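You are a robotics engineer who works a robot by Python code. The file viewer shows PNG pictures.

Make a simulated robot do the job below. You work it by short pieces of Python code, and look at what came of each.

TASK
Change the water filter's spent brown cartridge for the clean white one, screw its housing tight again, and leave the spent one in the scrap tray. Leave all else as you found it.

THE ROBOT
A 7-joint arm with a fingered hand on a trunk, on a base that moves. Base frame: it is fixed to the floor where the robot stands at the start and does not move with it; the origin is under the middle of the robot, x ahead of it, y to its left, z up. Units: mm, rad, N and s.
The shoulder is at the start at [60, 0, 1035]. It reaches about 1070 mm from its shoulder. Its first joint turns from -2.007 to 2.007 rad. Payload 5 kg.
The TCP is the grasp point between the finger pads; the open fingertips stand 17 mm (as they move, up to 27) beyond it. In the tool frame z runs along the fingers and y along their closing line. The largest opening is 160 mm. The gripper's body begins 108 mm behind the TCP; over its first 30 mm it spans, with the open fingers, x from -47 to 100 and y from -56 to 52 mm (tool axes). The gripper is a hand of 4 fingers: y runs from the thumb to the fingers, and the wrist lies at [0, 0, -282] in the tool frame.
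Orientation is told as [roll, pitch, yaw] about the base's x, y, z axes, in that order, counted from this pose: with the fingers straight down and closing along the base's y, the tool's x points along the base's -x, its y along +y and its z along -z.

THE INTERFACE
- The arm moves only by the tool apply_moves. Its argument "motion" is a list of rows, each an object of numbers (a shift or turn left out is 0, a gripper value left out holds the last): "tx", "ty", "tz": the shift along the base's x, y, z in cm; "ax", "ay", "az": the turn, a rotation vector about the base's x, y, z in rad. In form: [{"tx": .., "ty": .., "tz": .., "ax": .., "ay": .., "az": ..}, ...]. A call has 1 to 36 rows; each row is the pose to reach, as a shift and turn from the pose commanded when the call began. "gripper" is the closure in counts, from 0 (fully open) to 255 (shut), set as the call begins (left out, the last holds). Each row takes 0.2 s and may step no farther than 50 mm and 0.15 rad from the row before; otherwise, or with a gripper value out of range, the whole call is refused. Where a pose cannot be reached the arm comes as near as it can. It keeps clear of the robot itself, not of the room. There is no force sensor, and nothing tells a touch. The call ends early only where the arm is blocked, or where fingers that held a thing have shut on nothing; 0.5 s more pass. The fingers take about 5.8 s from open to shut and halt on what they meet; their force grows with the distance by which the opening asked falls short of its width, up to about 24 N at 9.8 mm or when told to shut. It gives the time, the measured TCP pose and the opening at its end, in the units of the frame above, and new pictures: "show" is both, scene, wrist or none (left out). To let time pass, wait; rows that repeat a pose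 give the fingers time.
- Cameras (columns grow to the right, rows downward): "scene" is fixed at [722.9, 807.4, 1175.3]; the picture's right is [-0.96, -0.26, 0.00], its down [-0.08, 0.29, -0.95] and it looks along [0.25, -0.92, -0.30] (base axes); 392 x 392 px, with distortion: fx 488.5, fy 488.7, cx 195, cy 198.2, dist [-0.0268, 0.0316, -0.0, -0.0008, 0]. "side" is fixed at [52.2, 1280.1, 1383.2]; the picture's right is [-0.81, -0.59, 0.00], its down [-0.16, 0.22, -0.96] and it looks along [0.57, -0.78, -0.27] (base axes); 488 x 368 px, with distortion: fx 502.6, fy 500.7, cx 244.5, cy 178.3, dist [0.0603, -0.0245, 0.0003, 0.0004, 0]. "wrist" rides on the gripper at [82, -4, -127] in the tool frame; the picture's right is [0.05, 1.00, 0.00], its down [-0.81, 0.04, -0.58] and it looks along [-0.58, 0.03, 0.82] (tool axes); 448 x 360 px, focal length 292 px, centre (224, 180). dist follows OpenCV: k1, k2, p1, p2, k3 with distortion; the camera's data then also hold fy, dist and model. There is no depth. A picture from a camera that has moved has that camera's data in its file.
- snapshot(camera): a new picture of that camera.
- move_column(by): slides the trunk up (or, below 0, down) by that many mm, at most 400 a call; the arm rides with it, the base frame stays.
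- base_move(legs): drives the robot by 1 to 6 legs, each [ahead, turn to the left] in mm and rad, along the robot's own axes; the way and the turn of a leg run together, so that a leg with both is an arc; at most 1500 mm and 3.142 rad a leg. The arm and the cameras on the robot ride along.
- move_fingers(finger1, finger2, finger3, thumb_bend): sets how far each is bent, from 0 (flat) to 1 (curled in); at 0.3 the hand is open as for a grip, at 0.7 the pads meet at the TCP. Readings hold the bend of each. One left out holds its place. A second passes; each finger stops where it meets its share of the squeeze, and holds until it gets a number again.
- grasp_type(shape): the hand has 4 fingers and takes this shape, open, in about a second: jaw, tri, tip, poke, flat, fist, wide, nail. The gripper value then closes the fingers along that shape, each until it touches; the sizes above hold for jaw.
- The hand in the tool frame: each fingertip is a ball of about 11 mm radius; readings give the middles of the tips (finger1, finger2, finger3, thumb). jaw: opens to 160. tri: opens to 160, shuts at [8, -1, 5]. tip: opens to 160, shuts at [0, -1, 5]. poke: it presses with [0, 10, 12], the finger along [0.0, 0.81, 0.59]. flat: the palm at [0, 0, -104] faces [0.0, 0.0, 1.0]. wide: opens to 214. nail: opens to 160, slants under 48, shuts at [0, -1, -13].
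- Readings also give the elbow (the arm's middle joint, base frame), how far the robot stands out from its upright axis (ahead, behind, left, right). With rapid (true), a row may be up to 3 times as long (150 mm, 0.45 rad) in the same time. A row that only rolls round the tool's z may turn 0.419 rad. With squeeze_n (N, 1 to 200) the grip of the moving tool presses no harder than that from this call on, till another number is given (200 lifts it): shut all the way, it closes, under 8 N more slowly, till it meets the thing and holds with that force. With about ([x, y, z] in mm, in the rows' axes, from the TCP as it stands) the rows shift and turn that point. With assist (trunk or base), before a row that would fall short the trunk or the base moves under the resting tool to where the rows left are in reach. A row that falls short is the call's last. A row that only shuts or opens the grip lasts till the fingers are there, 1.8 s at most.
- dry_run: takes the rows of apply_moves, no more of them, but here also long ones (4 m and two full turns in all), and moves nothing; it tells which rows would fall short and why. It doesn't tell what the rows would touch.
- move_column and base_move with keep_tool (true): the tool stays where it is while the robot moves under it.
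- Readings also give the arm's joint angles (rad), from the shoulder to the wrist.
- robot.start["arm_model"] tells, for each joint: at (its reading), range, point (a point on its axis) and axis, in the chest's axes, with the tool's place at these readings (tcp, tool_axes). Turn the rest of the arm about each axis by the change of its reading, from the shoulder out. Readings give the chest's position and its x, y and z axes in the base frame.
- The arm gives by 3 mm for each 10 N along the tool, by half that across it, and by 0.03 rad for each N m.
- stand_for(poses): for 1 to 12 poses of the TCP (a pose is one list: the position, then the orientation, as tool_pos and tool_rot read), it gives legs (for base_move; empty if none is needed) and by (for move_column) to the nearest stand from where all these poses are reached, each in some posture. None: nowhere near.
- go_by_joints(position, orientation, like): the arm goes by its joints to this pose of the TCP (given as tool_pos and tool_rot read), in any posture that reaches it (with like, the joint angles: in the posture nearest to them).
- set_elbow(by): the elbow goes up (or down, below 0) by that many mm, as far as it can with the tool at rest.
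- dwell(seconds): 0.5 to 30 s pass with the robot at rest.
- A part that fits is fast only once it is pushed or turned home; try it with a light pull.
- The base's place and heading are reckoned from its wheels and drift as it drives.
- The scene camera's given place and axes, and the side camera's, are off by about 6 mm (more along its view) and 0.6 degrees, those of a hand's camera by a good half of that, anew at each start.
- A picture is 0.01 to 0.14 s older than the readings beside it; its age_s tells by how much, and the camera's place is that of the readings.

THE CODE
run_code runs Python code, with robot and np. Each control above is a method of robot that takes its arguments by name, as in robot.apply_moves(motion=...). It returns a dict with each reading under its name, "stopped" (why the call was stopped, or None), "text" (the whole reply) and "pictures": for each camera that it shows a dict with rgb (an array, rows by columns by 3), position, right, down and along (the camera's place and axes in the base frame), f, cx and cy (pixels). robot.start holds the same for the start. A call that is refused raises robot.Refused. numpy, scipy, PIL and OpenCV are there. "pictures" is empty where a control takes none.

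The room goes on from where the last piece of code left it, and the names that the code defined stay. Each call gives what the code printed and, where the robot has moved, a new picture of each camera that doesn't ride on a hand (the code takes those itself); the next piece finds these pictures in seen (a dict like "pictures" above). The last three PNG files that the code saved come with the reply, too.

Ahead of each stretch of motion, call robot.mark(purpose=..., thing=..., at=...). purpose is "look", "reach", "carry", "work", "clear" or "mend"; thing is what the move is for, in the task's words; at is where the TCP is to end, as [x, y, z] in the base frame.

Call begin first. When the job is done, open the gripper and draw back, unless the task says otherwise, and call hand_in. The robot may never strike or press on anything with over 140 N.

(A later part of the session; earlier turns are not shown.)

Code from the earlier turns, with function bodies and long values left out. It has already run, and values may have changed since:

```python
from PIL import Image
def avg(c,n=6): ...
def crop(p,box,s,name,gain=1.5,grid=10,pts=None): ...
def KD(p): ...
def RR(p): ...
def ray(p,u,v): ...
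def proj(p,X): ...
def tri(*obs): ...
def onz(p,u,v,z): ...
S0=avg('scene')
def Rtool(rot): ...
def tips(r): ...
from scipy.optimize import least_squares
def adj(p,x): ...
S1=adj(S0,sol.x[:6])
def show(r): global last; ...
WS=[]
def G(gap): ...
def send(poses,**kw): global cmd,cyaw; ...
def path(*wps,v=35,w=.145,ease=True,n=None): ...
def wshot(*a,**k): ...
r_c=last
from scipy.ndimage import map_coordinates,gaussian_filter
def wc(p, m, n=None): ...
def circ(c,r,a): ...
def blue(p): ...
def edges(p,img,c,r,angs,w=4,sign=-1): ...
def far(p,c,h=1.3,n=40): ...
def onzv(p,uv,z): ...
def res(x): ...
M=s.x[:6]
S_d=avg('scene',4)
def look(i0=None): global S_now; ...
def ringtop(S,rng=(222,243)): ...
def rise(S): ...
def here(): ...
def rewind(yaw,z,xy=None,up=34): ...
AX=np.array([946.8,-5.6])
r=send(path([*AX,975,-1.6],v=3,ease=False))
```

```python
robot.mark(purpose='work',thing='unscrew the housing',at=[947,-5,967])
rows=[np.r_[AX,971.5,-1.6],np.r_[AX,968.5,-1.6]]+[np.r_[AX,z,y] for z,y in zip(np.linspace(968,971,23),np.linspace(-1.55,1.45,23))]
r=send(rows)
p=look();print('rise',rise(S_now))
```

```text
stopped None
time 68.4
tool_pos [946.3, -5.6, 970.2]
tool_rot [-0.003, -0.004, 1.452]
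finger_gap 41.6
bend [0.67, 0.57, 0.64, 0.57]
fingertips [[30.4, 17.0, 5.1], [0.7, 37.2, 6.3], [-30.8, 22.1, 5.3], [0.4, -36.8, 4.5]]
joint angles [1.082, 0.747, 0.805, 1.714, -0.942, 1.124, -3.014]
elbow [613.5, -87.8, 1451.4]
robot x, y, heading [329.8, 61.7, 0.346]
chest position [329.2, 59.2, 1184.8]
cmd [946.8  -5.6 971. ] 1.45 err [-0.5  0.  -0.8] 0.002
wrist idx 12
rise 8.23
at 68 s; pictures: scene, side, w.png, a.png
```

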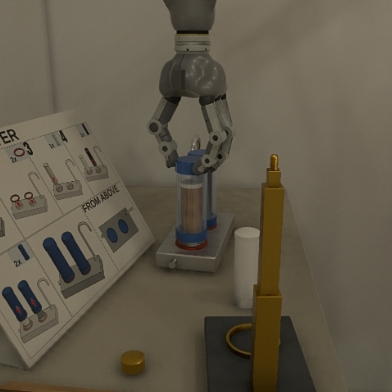

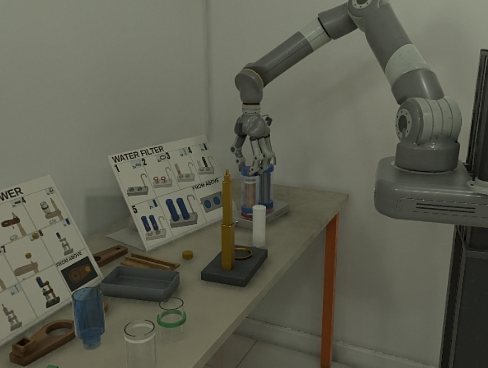

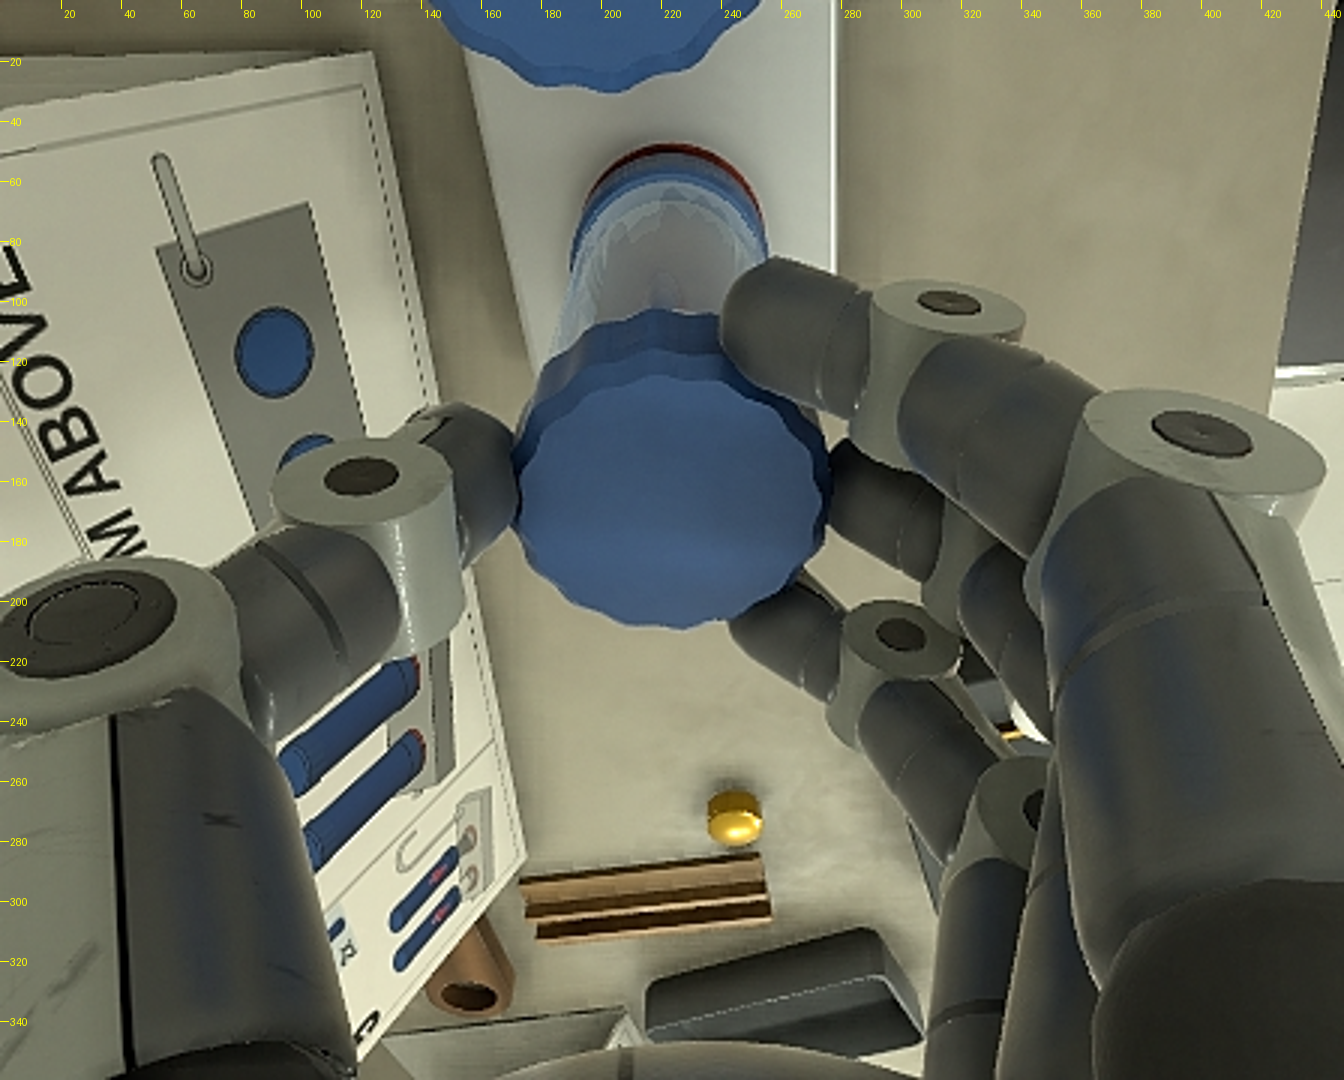

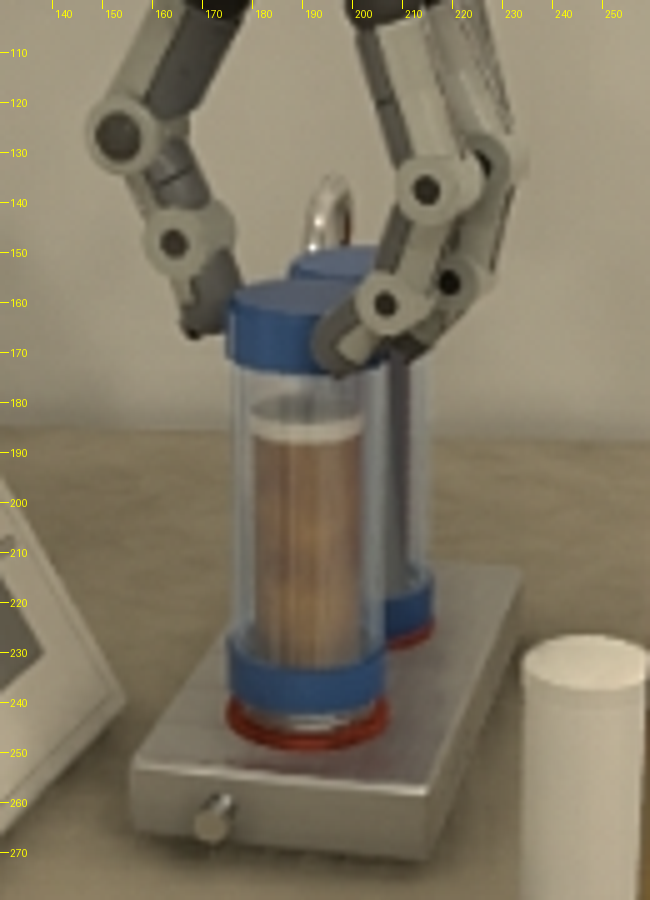

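```python
S_e=avg('scene',12)
ims=[]
for S in[S0,WS[9]['S'],WS[10]['S'],S_e]:
    crop(S,(168,145,218,255),7,'t.png',gain=1.8);ims.append(np.array(Image.open('t.png')))
Image.fromarray(np.hstack(ims)).save('a.png')
ims=[]
for i in[9,10,12]:
    crop(WS[i],(165,0,285,220),4,'t.png',gain=1.8);ims.append(np.array(Image.open('t.png')))
Image.fromarray(np.hstack(ims)).save('b.png')
import os;os.remove('t.png')
def redbot(S):
    a=S['rgb'];b=((a[...,0]-a[...,1])/(a.sum(2)+1))[:,186:196].mean(1);ys=np.arange(240,252,.02);v=map_coordinates(b,[ys],order=3)
    th=(v.max()+v[-40:].mean())/2;return ys[len(v)-1-np.argmax(v[::-1]>th)]
rb0=redbot(S_d)
def rise2(S):return round(rise(S)+(redbot(S)-rb0)*1.97,2)
for i in range(3,13):print(i,rise(WS[i]['S']),rise2(WS[i]['S']))
```

```text
3 0.0 0.0
4 0.24 0.12
5 1.34 1.54
6 2.72 3.04
7 2.6 2.88
8 4.49 4.61
9 5.83 6.07
10 8.35 7.09
11 11.54 7.05
12 8.23 8.78
at 68 s; pictures: a.png, b.png
```

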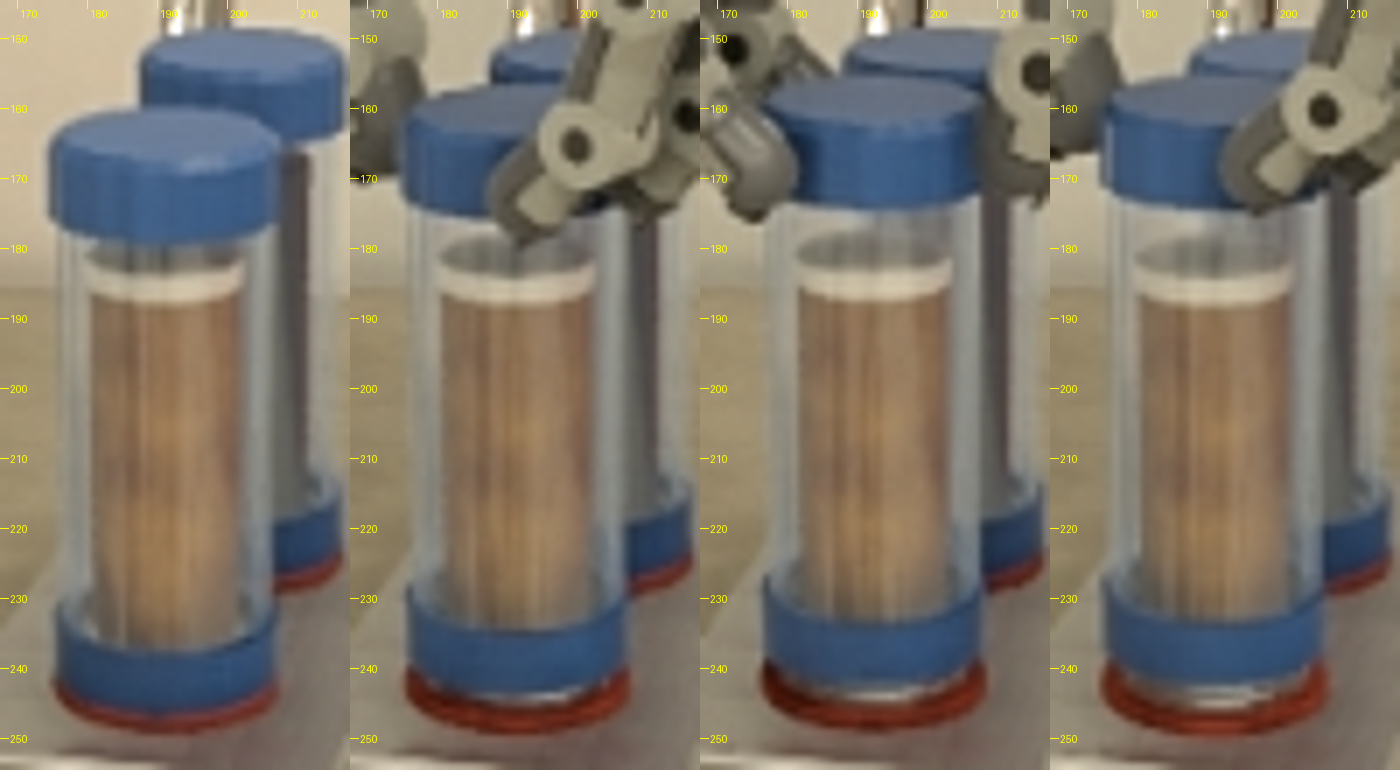

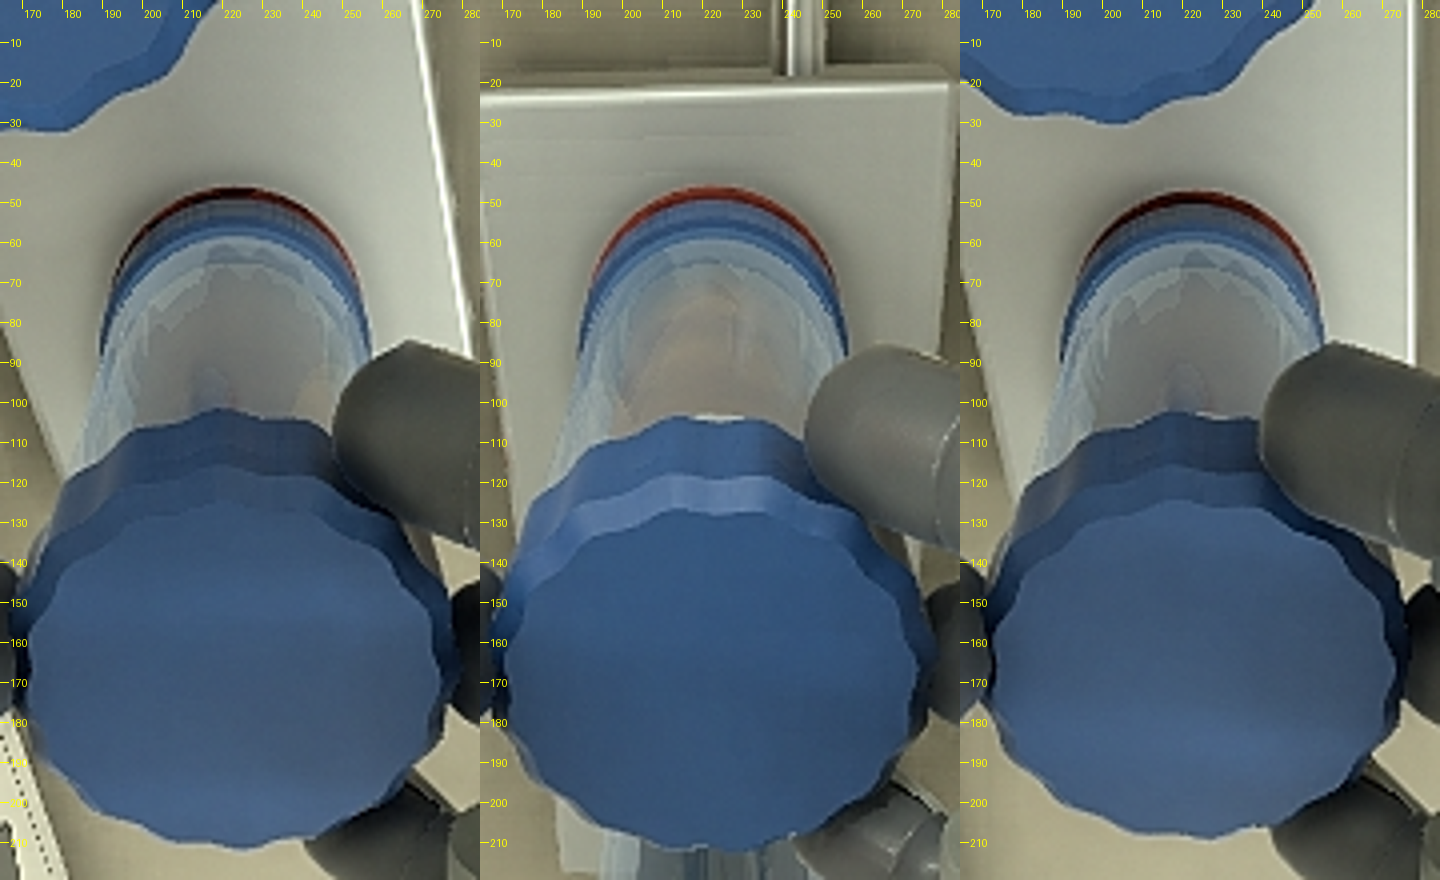

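```python
AX=np.array([947.0,-4.3])
robot.mark(purpose='work',thing='unscrew the housing',at=[947,-4,966])
r=send([here()],gripper=G(80))
assert r['finger_gap']>70
r=send(rewind(-5.1,965.5,xy=AX,up=28))
p=look();print('rise',rise(S_now),rise2(S_now))
```

```text
stopped None
time 69.9
tool_pos [946.7, -6.9, 968.1]
tool_rot [-0.003, -0.002, 1.451]
finger_gap 81.3
bend [0.5, 0.5, 0.5, 0.5]
fingertips [[29.8, 50.8, 6.2], [-0.2, 51.0, 7.0], [-30.3, 51.5, 5.2], [0.0, -53.3, 3.9]]
joint angles [1.082, 0.749, 0.803, 1.716, -0.942, 1.119, -3.012]
elbow [613.5, -87.8, 1451.4]
robot x, y, heading [329.8, 61.7, 0.346]
chest position [329.5, 59.1, 1184.7]
cmd [946.8  -5.6 971. ] 1.45 err [-0.1 -1.3 -2.9] 0.001
stopped None
time 75.1
tool_pos [946.1, -2.7, 963.1]
tool_rot [0.002, 0.0, 1.186]
finger_gap 80.6
bend [0.5, 0.5, 0.5, 0.5]
fingertips [[30.0, 50.4, 5.3], [-0.2, 51.0, 7.0], [-30.7, 50.4, 6.2], [0.0, -53.3, 3.9]]
joint angles [0.113, 0.66, -0.503, 1.71, 0.12, 1.025, 2.81]
elbow [646.7, 122.5, 1468.5]
robot x, y, heading [329.8, 61.7, 0.346]
chest position [329.2, 59.3, 1184.5]
cmd [947.   -4.3 965.5] -5.1 err [-0.9  1.6 -2.4] 0.0028
wrist idx 13
rise 7.76 8.23
at 75 s; pictures: scene, side, w.png, a.png
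```

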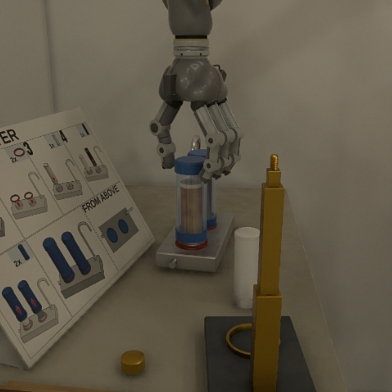

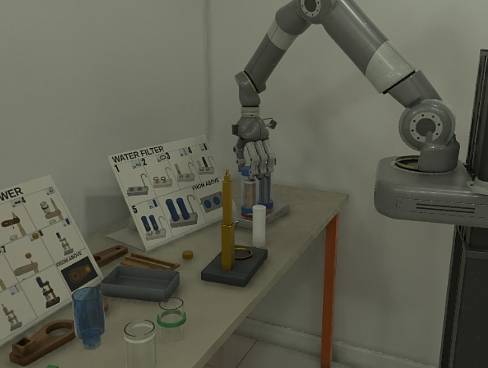

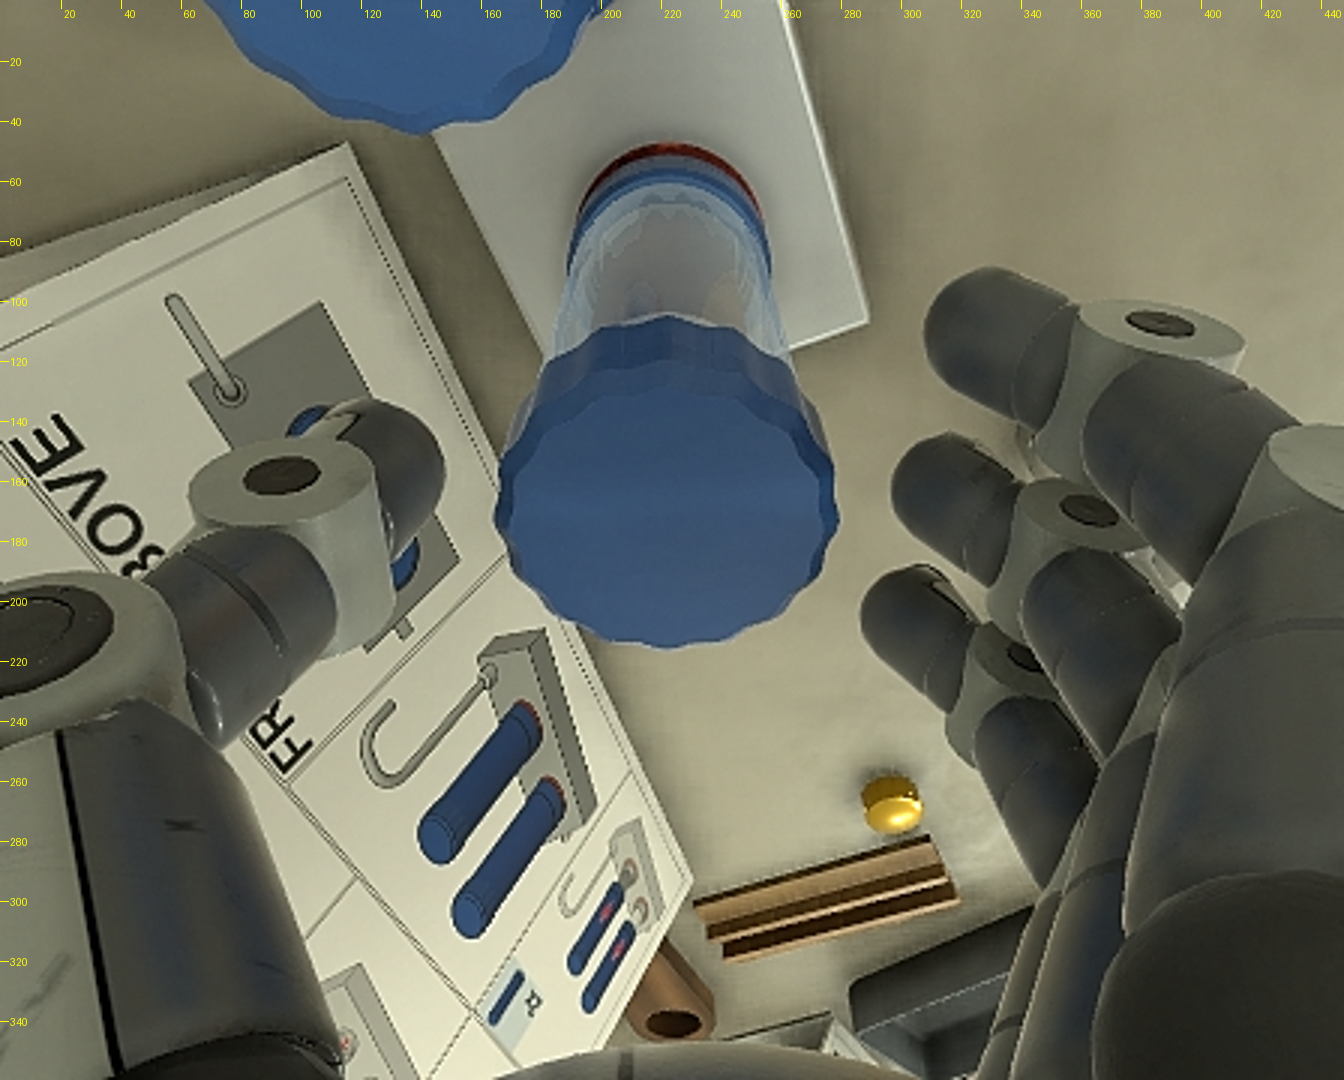

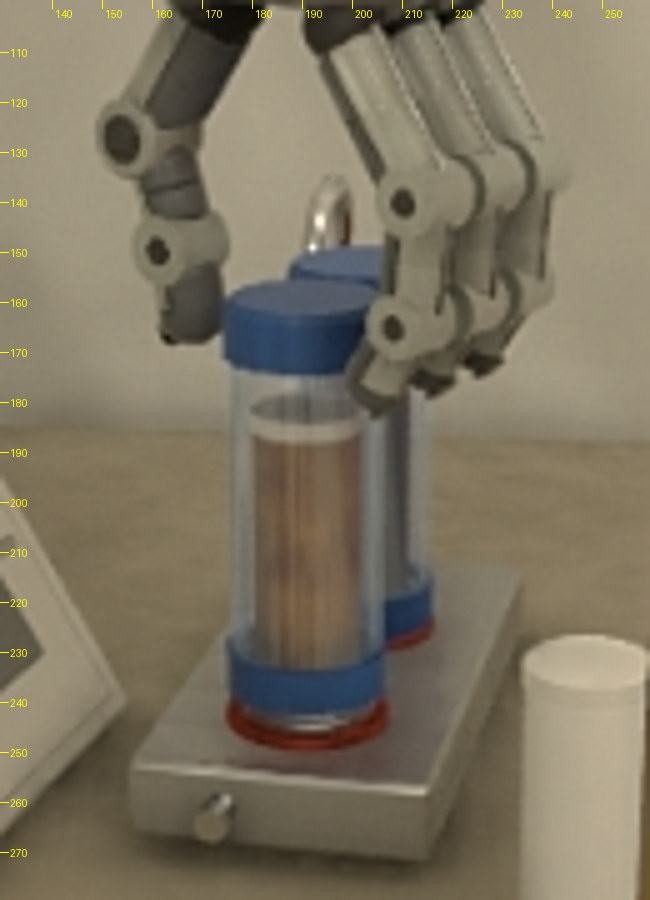

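```python
r=send([here()],gripper=255)
p=look();print('rise',rise(S_now),rise2(S_now))
r=send(path([*AX,968.5,-3.9],w=.145))
p=look();print('rise',rise(S_now),rise2(S_now))
```

```text
stopped None
time 78.9
tool_pos [947.0, -4.5, 962.3]
tool_rot [0.004, -0.002, 1.186]
finger_gap 43.0
bend [0.66, 0.57, 0.65, 0.56]
fingertips [[30.1, 19.3, 5.7], [0.0, 37.4, 5.7], [-30.1, 22.0, 6.1], [0.5, -39.3, 4.2]]
joint angles [0.117, 0.66, -0.503, 1.709, 0.12, 1.028, 2.806]
elbow [647.6, 122.2, 1468.9]
robot x, y, heading [329.8, 61.7, 0.346]
chest position [329.3, 59.4, 1184.4]
cmd [947.   -4.3 965.5] -5.1 err [ 0.  -0.2 -3.2] 0.0028
wrist idx 14
rise 9.42 9.93
stopped None
time 81.3
tool_pos [946.4, -2.3, 966.6]
tool_rot [0.004, 0.001, 2.387]
finger_gap 43.0
bend [0.66, 0.57, 0.64, 0.56]
fingertips [[30.1, 19.3, 5.7], [0.0, 37.4, 5.7], [-30.1, 22.0, 6.1], [0.5, -39.3, 4.2]]
joint angles [0.309, 0.607, -0.237, 1.71, -0.087, 0.988, 1.782]
elbow [637.1, 80.8, 1479.4]
robot x, y, heading [329.8, 61.7, 0.346]
chest position [329.4, 59.3, 1184.4]
cmd [947.   -4.3 968.5] -3.9 err [-0.6  2.  -1.9] 0.0038
wrist idx 15
rise 12.84 13.39
at 81 s; pictures: scene, side, w.png, a.png
```

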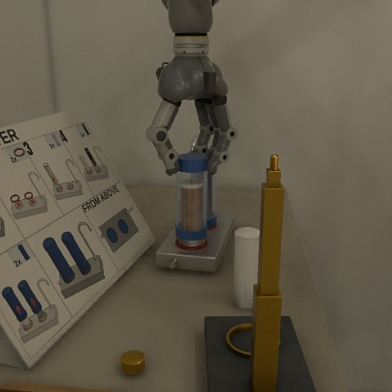

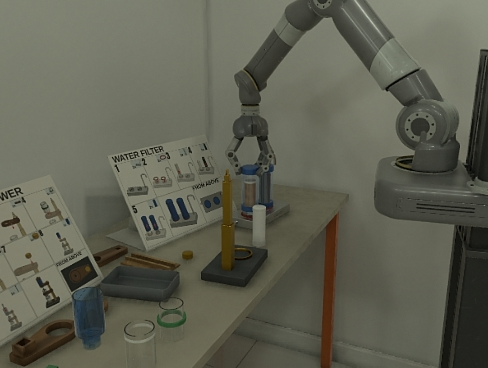

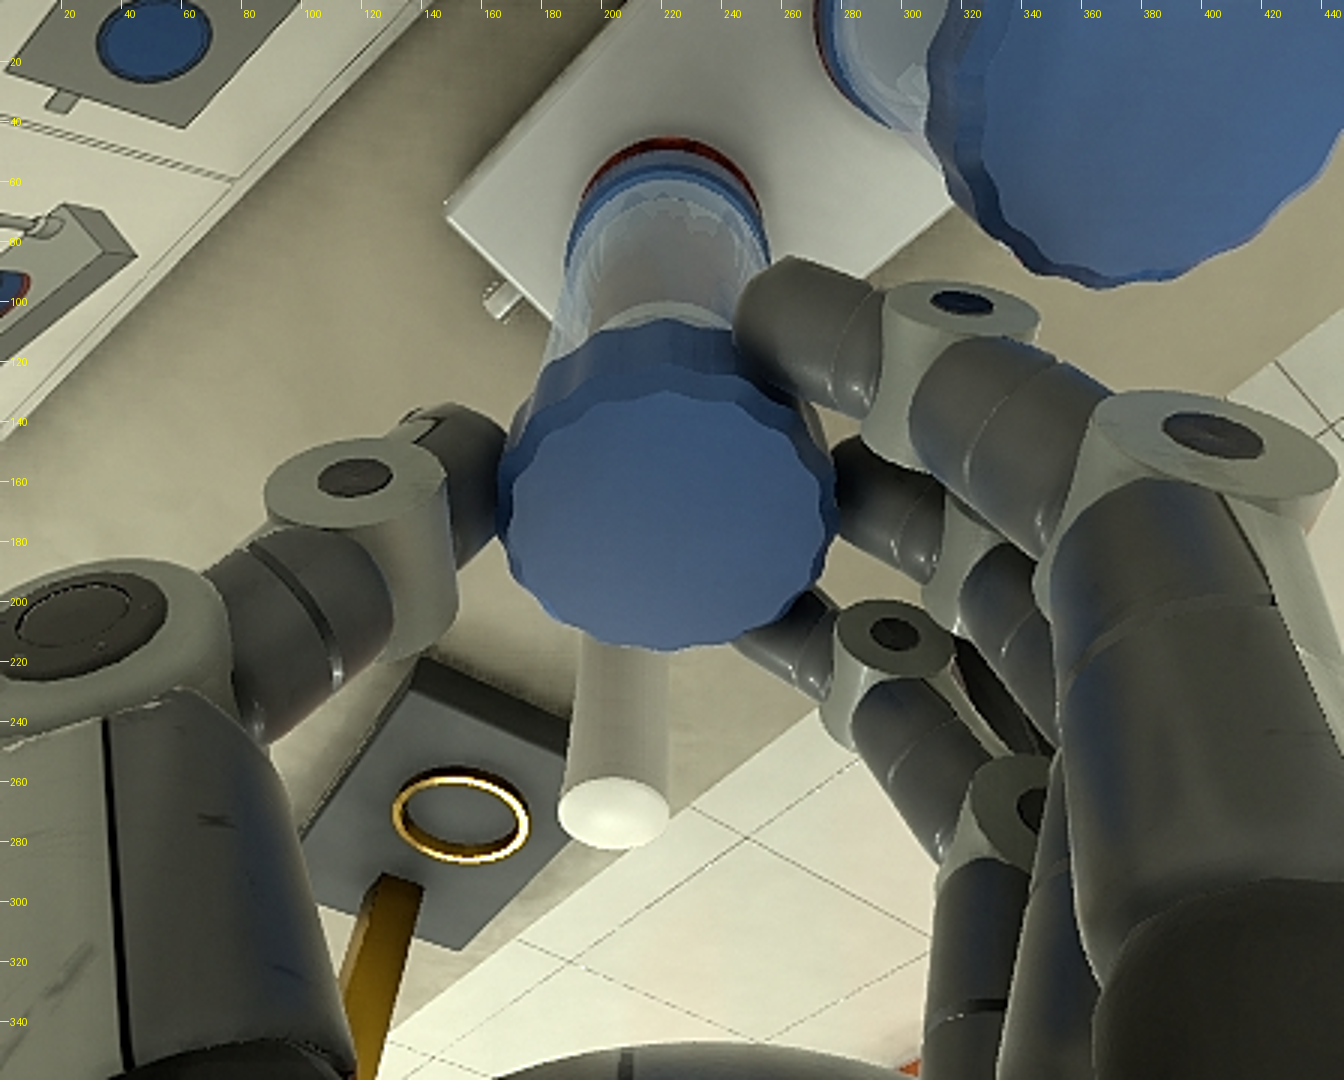

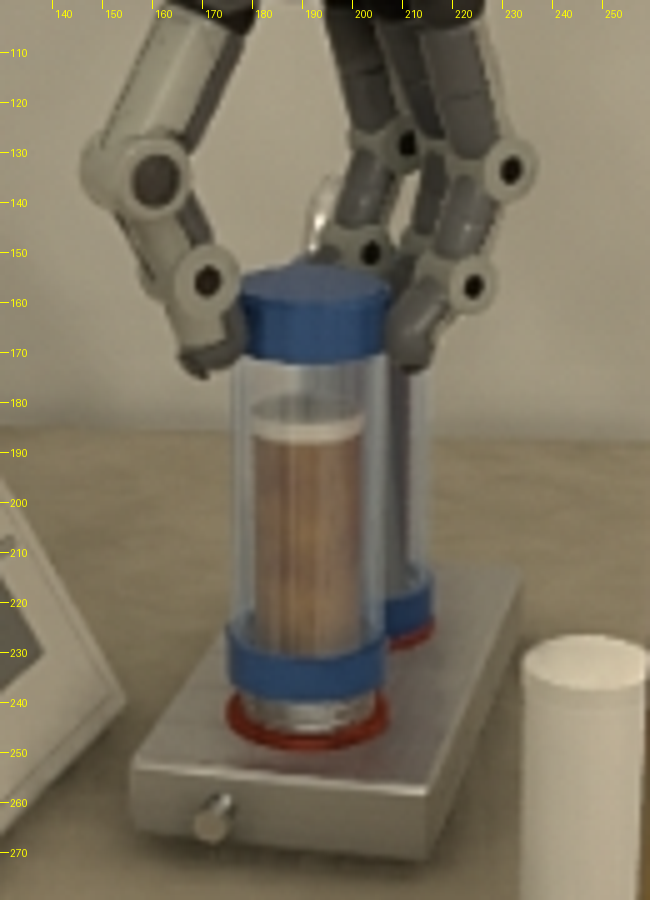

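```python
HP=np.array([820.,-55.])
robot.mark(purpose='carry',thing='housing',at=[820,-55,919])
rows=[np.r_[AX,z,-3.9] for z in[976,992,1015,1042,1070,1092]]+[np.r_[AX+(HP-AX)*f,z,y] for f,z,y in[(.03,1106,-3.83),(.17,1110,-3.7),(.38,1108,-3.56),(.6,1098,-3.42),(.8,1078,-3.28),(.94,1048,-3.14),(1,1012,-3.0),(1,980,-2.86),(1,955,-2.75),(1,942,-2.7)]]
r=send(rows)
p=wshot();S_now=avg('scene',6);p['S']=S_now;D_now=avg('side',6);p['D']=D_now
crop(S_now,(140,130,320,320),6,'a.png');crop(D_now,(220,140,330,260),8,'b.png')
```

```text
stopped None
time 85.0
tool_pos [817.4, -52.5, 940.7]
tool_rot [-0.001, -0.004, -2.704]
finger_gap 42.9
bend [0.66, 0.57, 0.65, 0.56]
fingertips [[30.1, 19.3, 5.7], [0.0, 37.4, 5.7], [-30.1, 22.0, 6.1], [0.5, -39.3, 4.2]]
joint angles [0.585, 0.426, -0.068, 2.101, -0.138, 0.721, 0.604]
elbow [576.1, 31.0, 1521.3]
robot x, y, heading [329.7, 61.7, 0.346]
chest position [329.2, 59.5, 1184.5]
cmd [820. -55. 942.] -2.7 err [-2.6  2.5 -1.3] -0.004
wrist idx 16
at 85 s; pictures: scene, side, w.png, a.png, b.png
```

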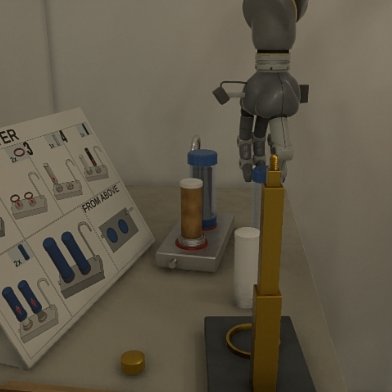

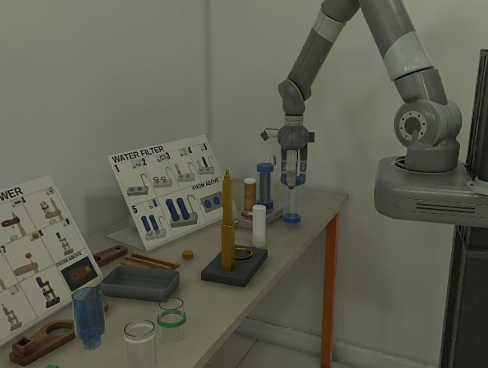

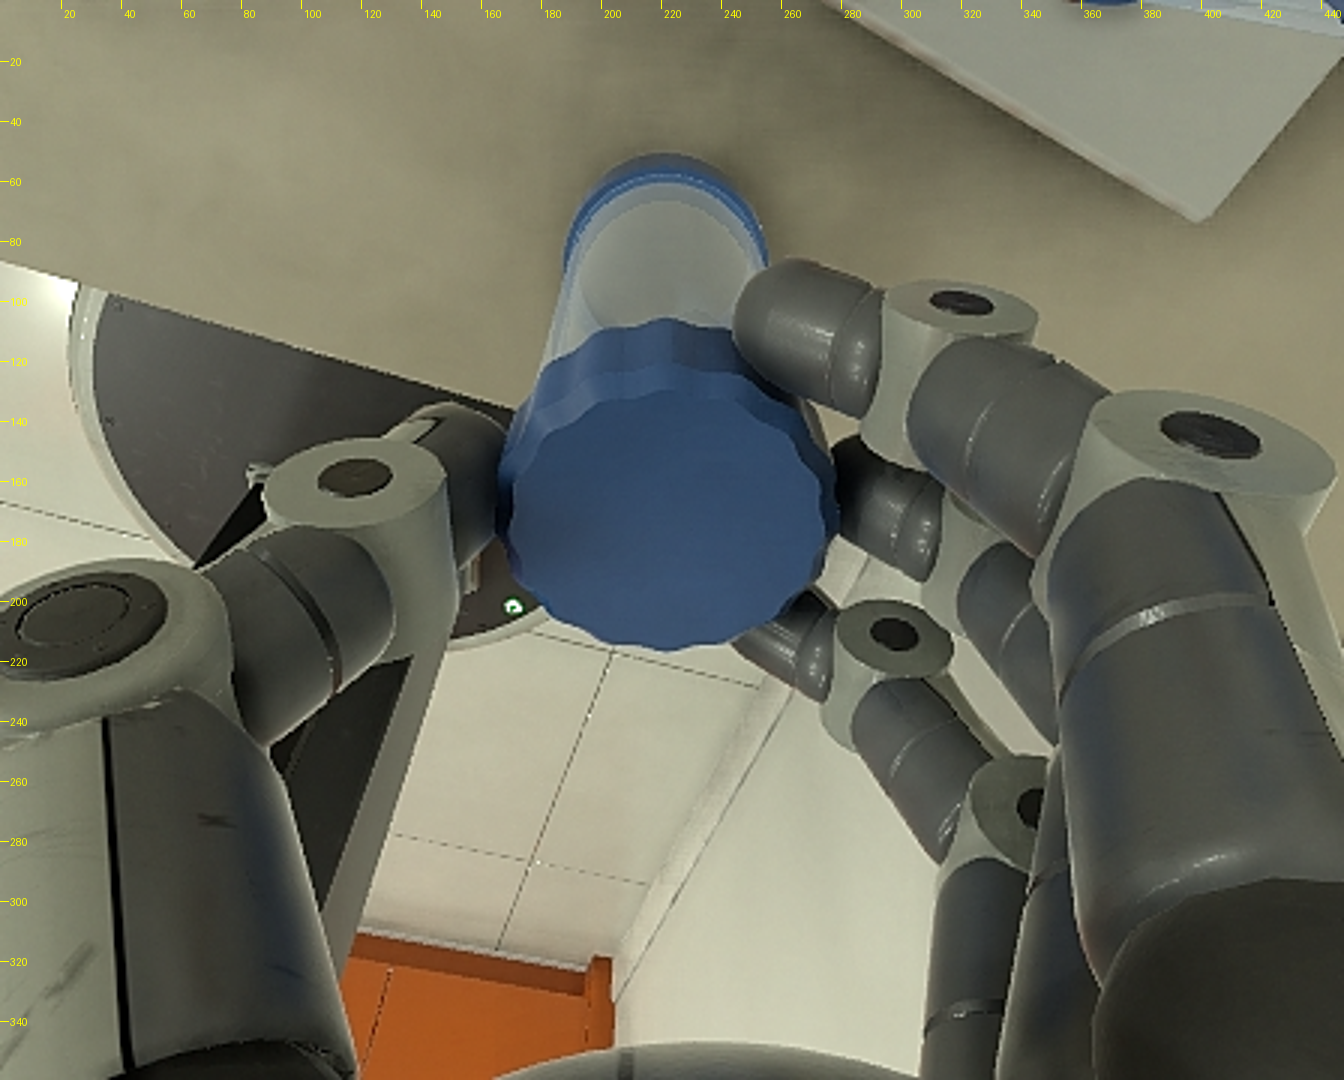

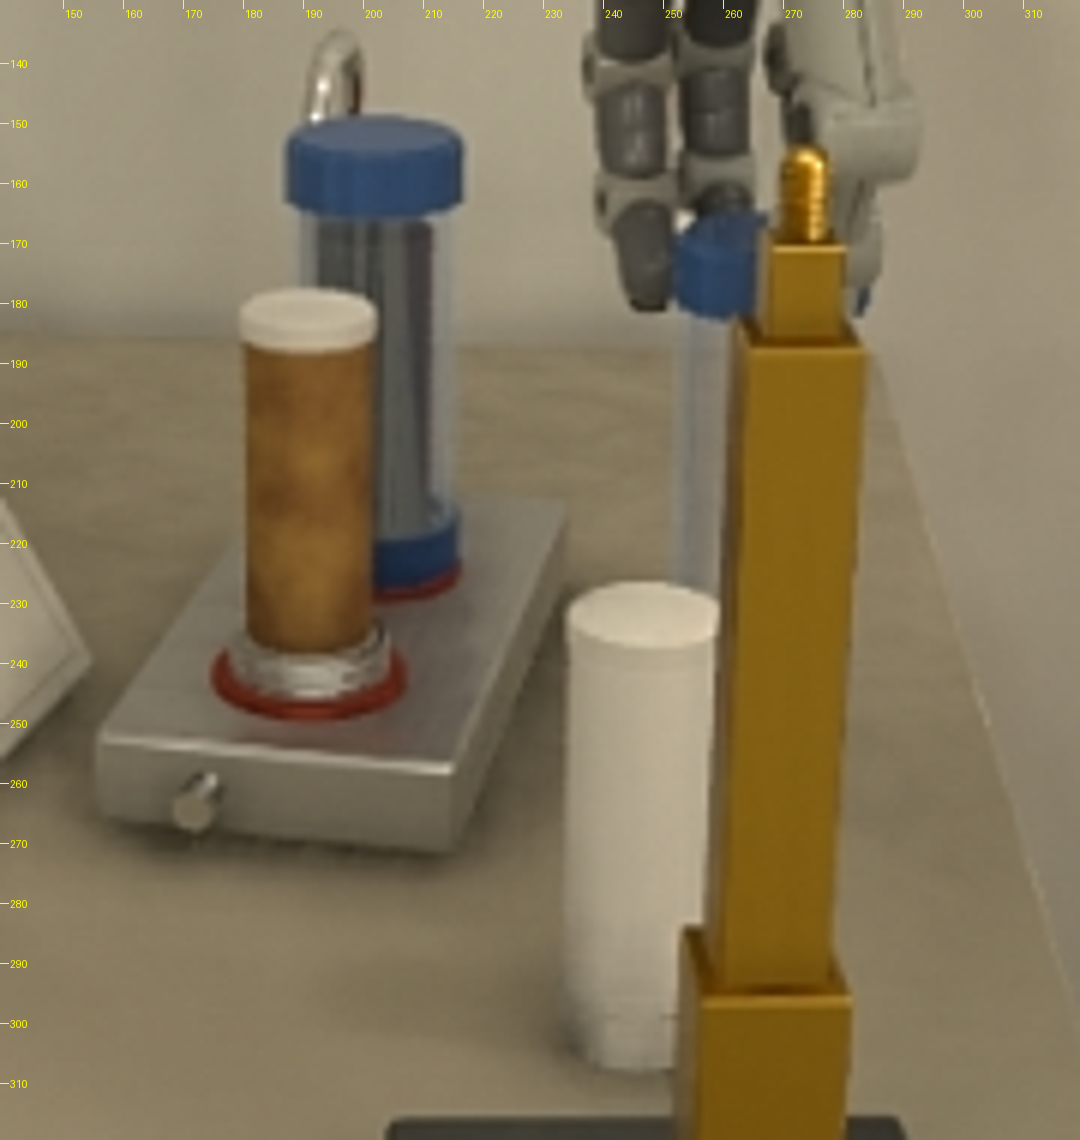

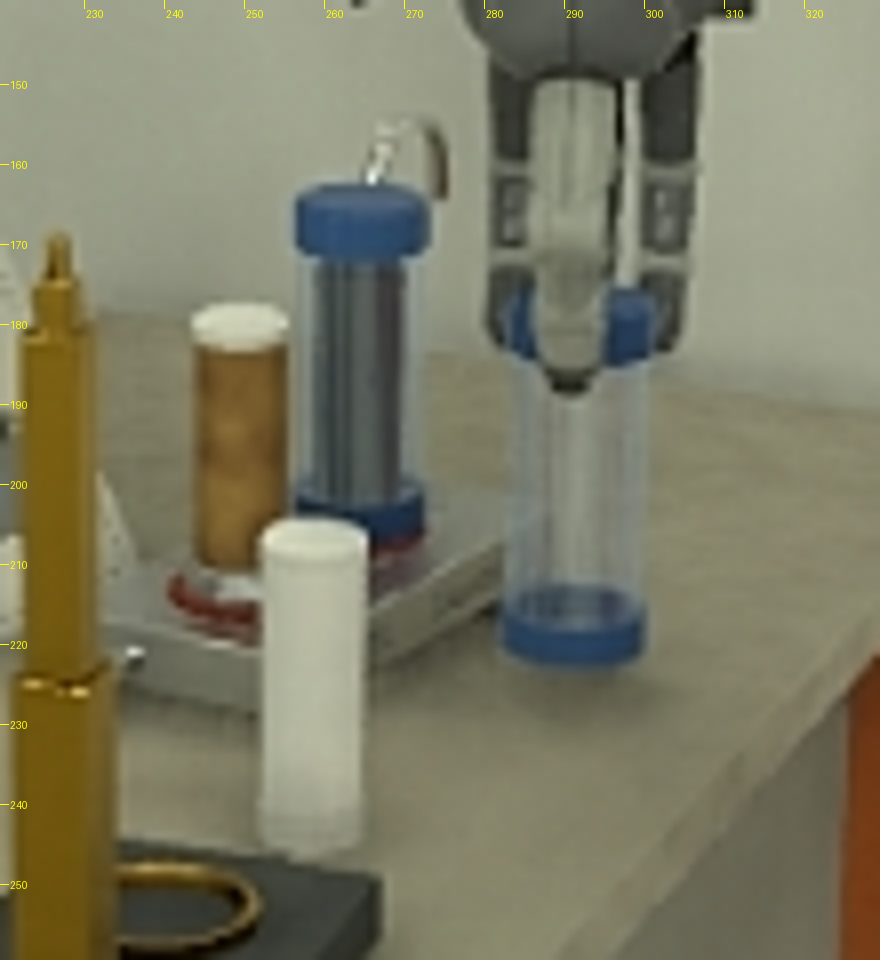

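```python
ed=[(1,(0,114)),(1,(320,202.3)),(16,(0,87)),(16,(170,136)),(2,(423,0)),(2,(400.5,101)),(12,(444.5,0)),(12,(423,121)),(15,(130,340)),(15,(271,237)),(10,(151.5,320)),(10,(0,39)),(5,(202,329)),(5,(0,71))]
def res(x):
    return [ (lambda X:X[0]-x[1]-x[2]*X[1])(onzv(wc(WS[i],M),np.array([uv],float),x[0])[0]) for i,uv in ed]
s=least_squares(res,[780,730,-.18],loss='soft_l1');print(s.x,s.fun.round(1))
# refit the scene camera into the present frame
pp=[([946.7,-6.3,961],(191,163.9)),([949.9,-99.7,961],(202.3,152.3)),([826,123.6,900.5],(247,232)),([893,40,811.5],(215.3,257))]
tc=tips(r_c);pp+=[(tc[3],(160,143)),(tc[2],(222.3,150.2))]
s=least_squares(lambda x:np.r_[x/np.array([4]*3+[.004]*3),np.concatenate([(proj(adj(S1,x),X)[0]-uv)/.6 for X,uv in pp])],np.zeros(6),x_scale='jac');print(s.x,s.fun[6:].round(1));S2=adj(S1,s.x)
for z in[778,780,782,784,786]:print(z,proj(S2,circ([826,123.6,z],19,np.linspace(0,6.28,60)))[:,1].max(),proj(S2,[893,40,z]))
for z in[926,928,930,932]:print(z,proj(S2,circ([947,-4,z],19,np.linspace(0,6.28,60)))[:,1].min())
crop(S_now,(222,270,272,320),14,'a.png',gain=1.8);crop(S_now,(165,170,215,255),14,'b.png',gain=1.8)
```

```text
[766.173 720.168  -0.175] [-1.1 -1.  -0.9 -0.7  1.  -0.3  2.1  4.3  4.8 -4.2 -0.1  0.1  1.  -0.4]
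[ 2.029 -7.227  1.447  0.002  0.    -0.002] [ 1.3  1.4  1.2  0.9  0.  -2.1 -0.7 -0.2 -0.3 -1.2 -1.4  1.4]
778 309.67598465232606 [[214.641 274.247]]
780 308.5319348801153 [[214.654 273.223]]
782 307.3858658956459 [[214.668 272.198]]
784 306.2377727572648 [[214.681 271.171]]
786 305.0876505212825 [[214.694 270.142]]
926 181.1898145003136
928 180.125979120549
930 179.06062872386306
932 177.99376087392514
at 85 s; pictures: a.png, b.png
```

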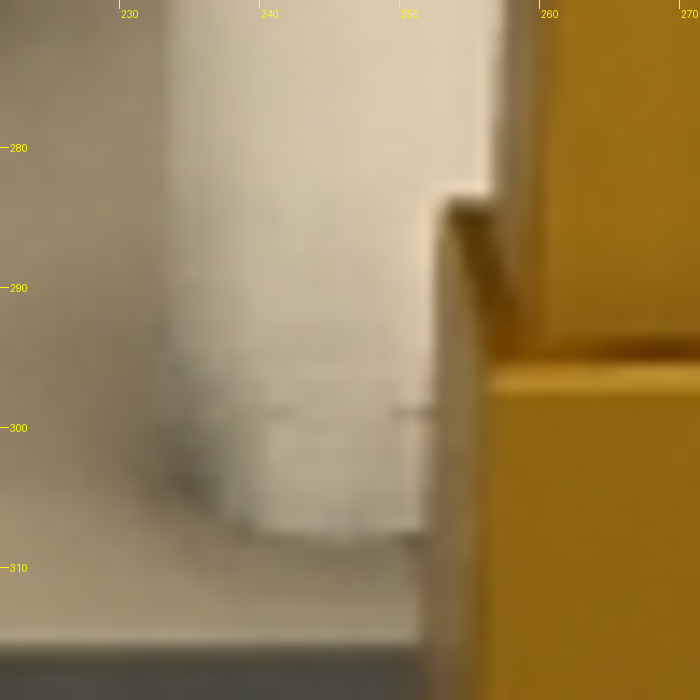

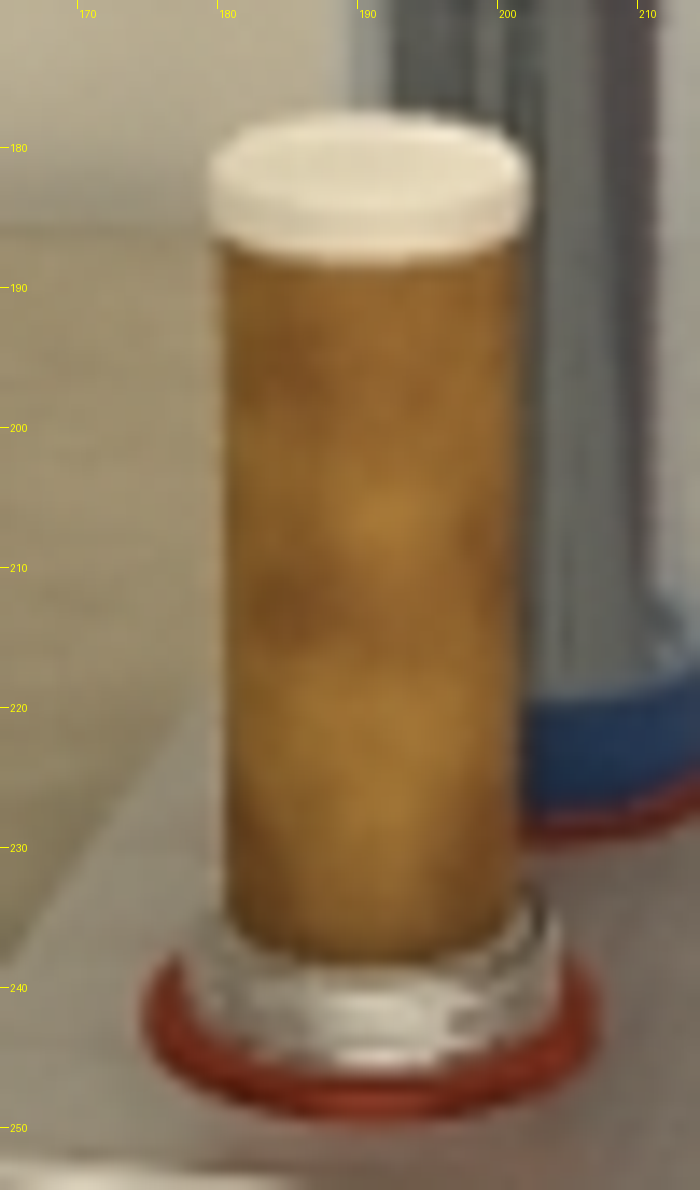

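```python
r=send([np.r_[HP,z,-2.7] for z in[935,928,923,920,918.5]])
p=wshot();D_now=avg('side',6);crop(D_now,(220,140,330,260),8,'b.png')
```

```text
stopped None
time 86.2
tool_pos [818.6, -54.6, 918.0]
tool_rot [-0.001, -0.002, -2.705]
finger_gap 42.9
bend [0.66, 0.57, 0.65, 0.56]
fingertips [[30.1, 19.3, 5.7], [0.0, 37.4, 5.7], [-30.1, 22.0, 6.1], [0.5, -39.3, 4.2]]
joint angles [0.586, 0.473, -0.066, 2.105, -0.112, 0.66, 0.614]
elbow [591.2, 27.7, 1513.5]
robot x, y, heading [329.8, 61.7, 0.346]
chest position [329.4, 59.3, 1184.5]
cmd [820.  -55.  918.5] -2.7 err [-1.4  0.4 -0.5] -0.005
wrist idx 17
at 86 s; pictures: scene, side, w.png, b.png
```

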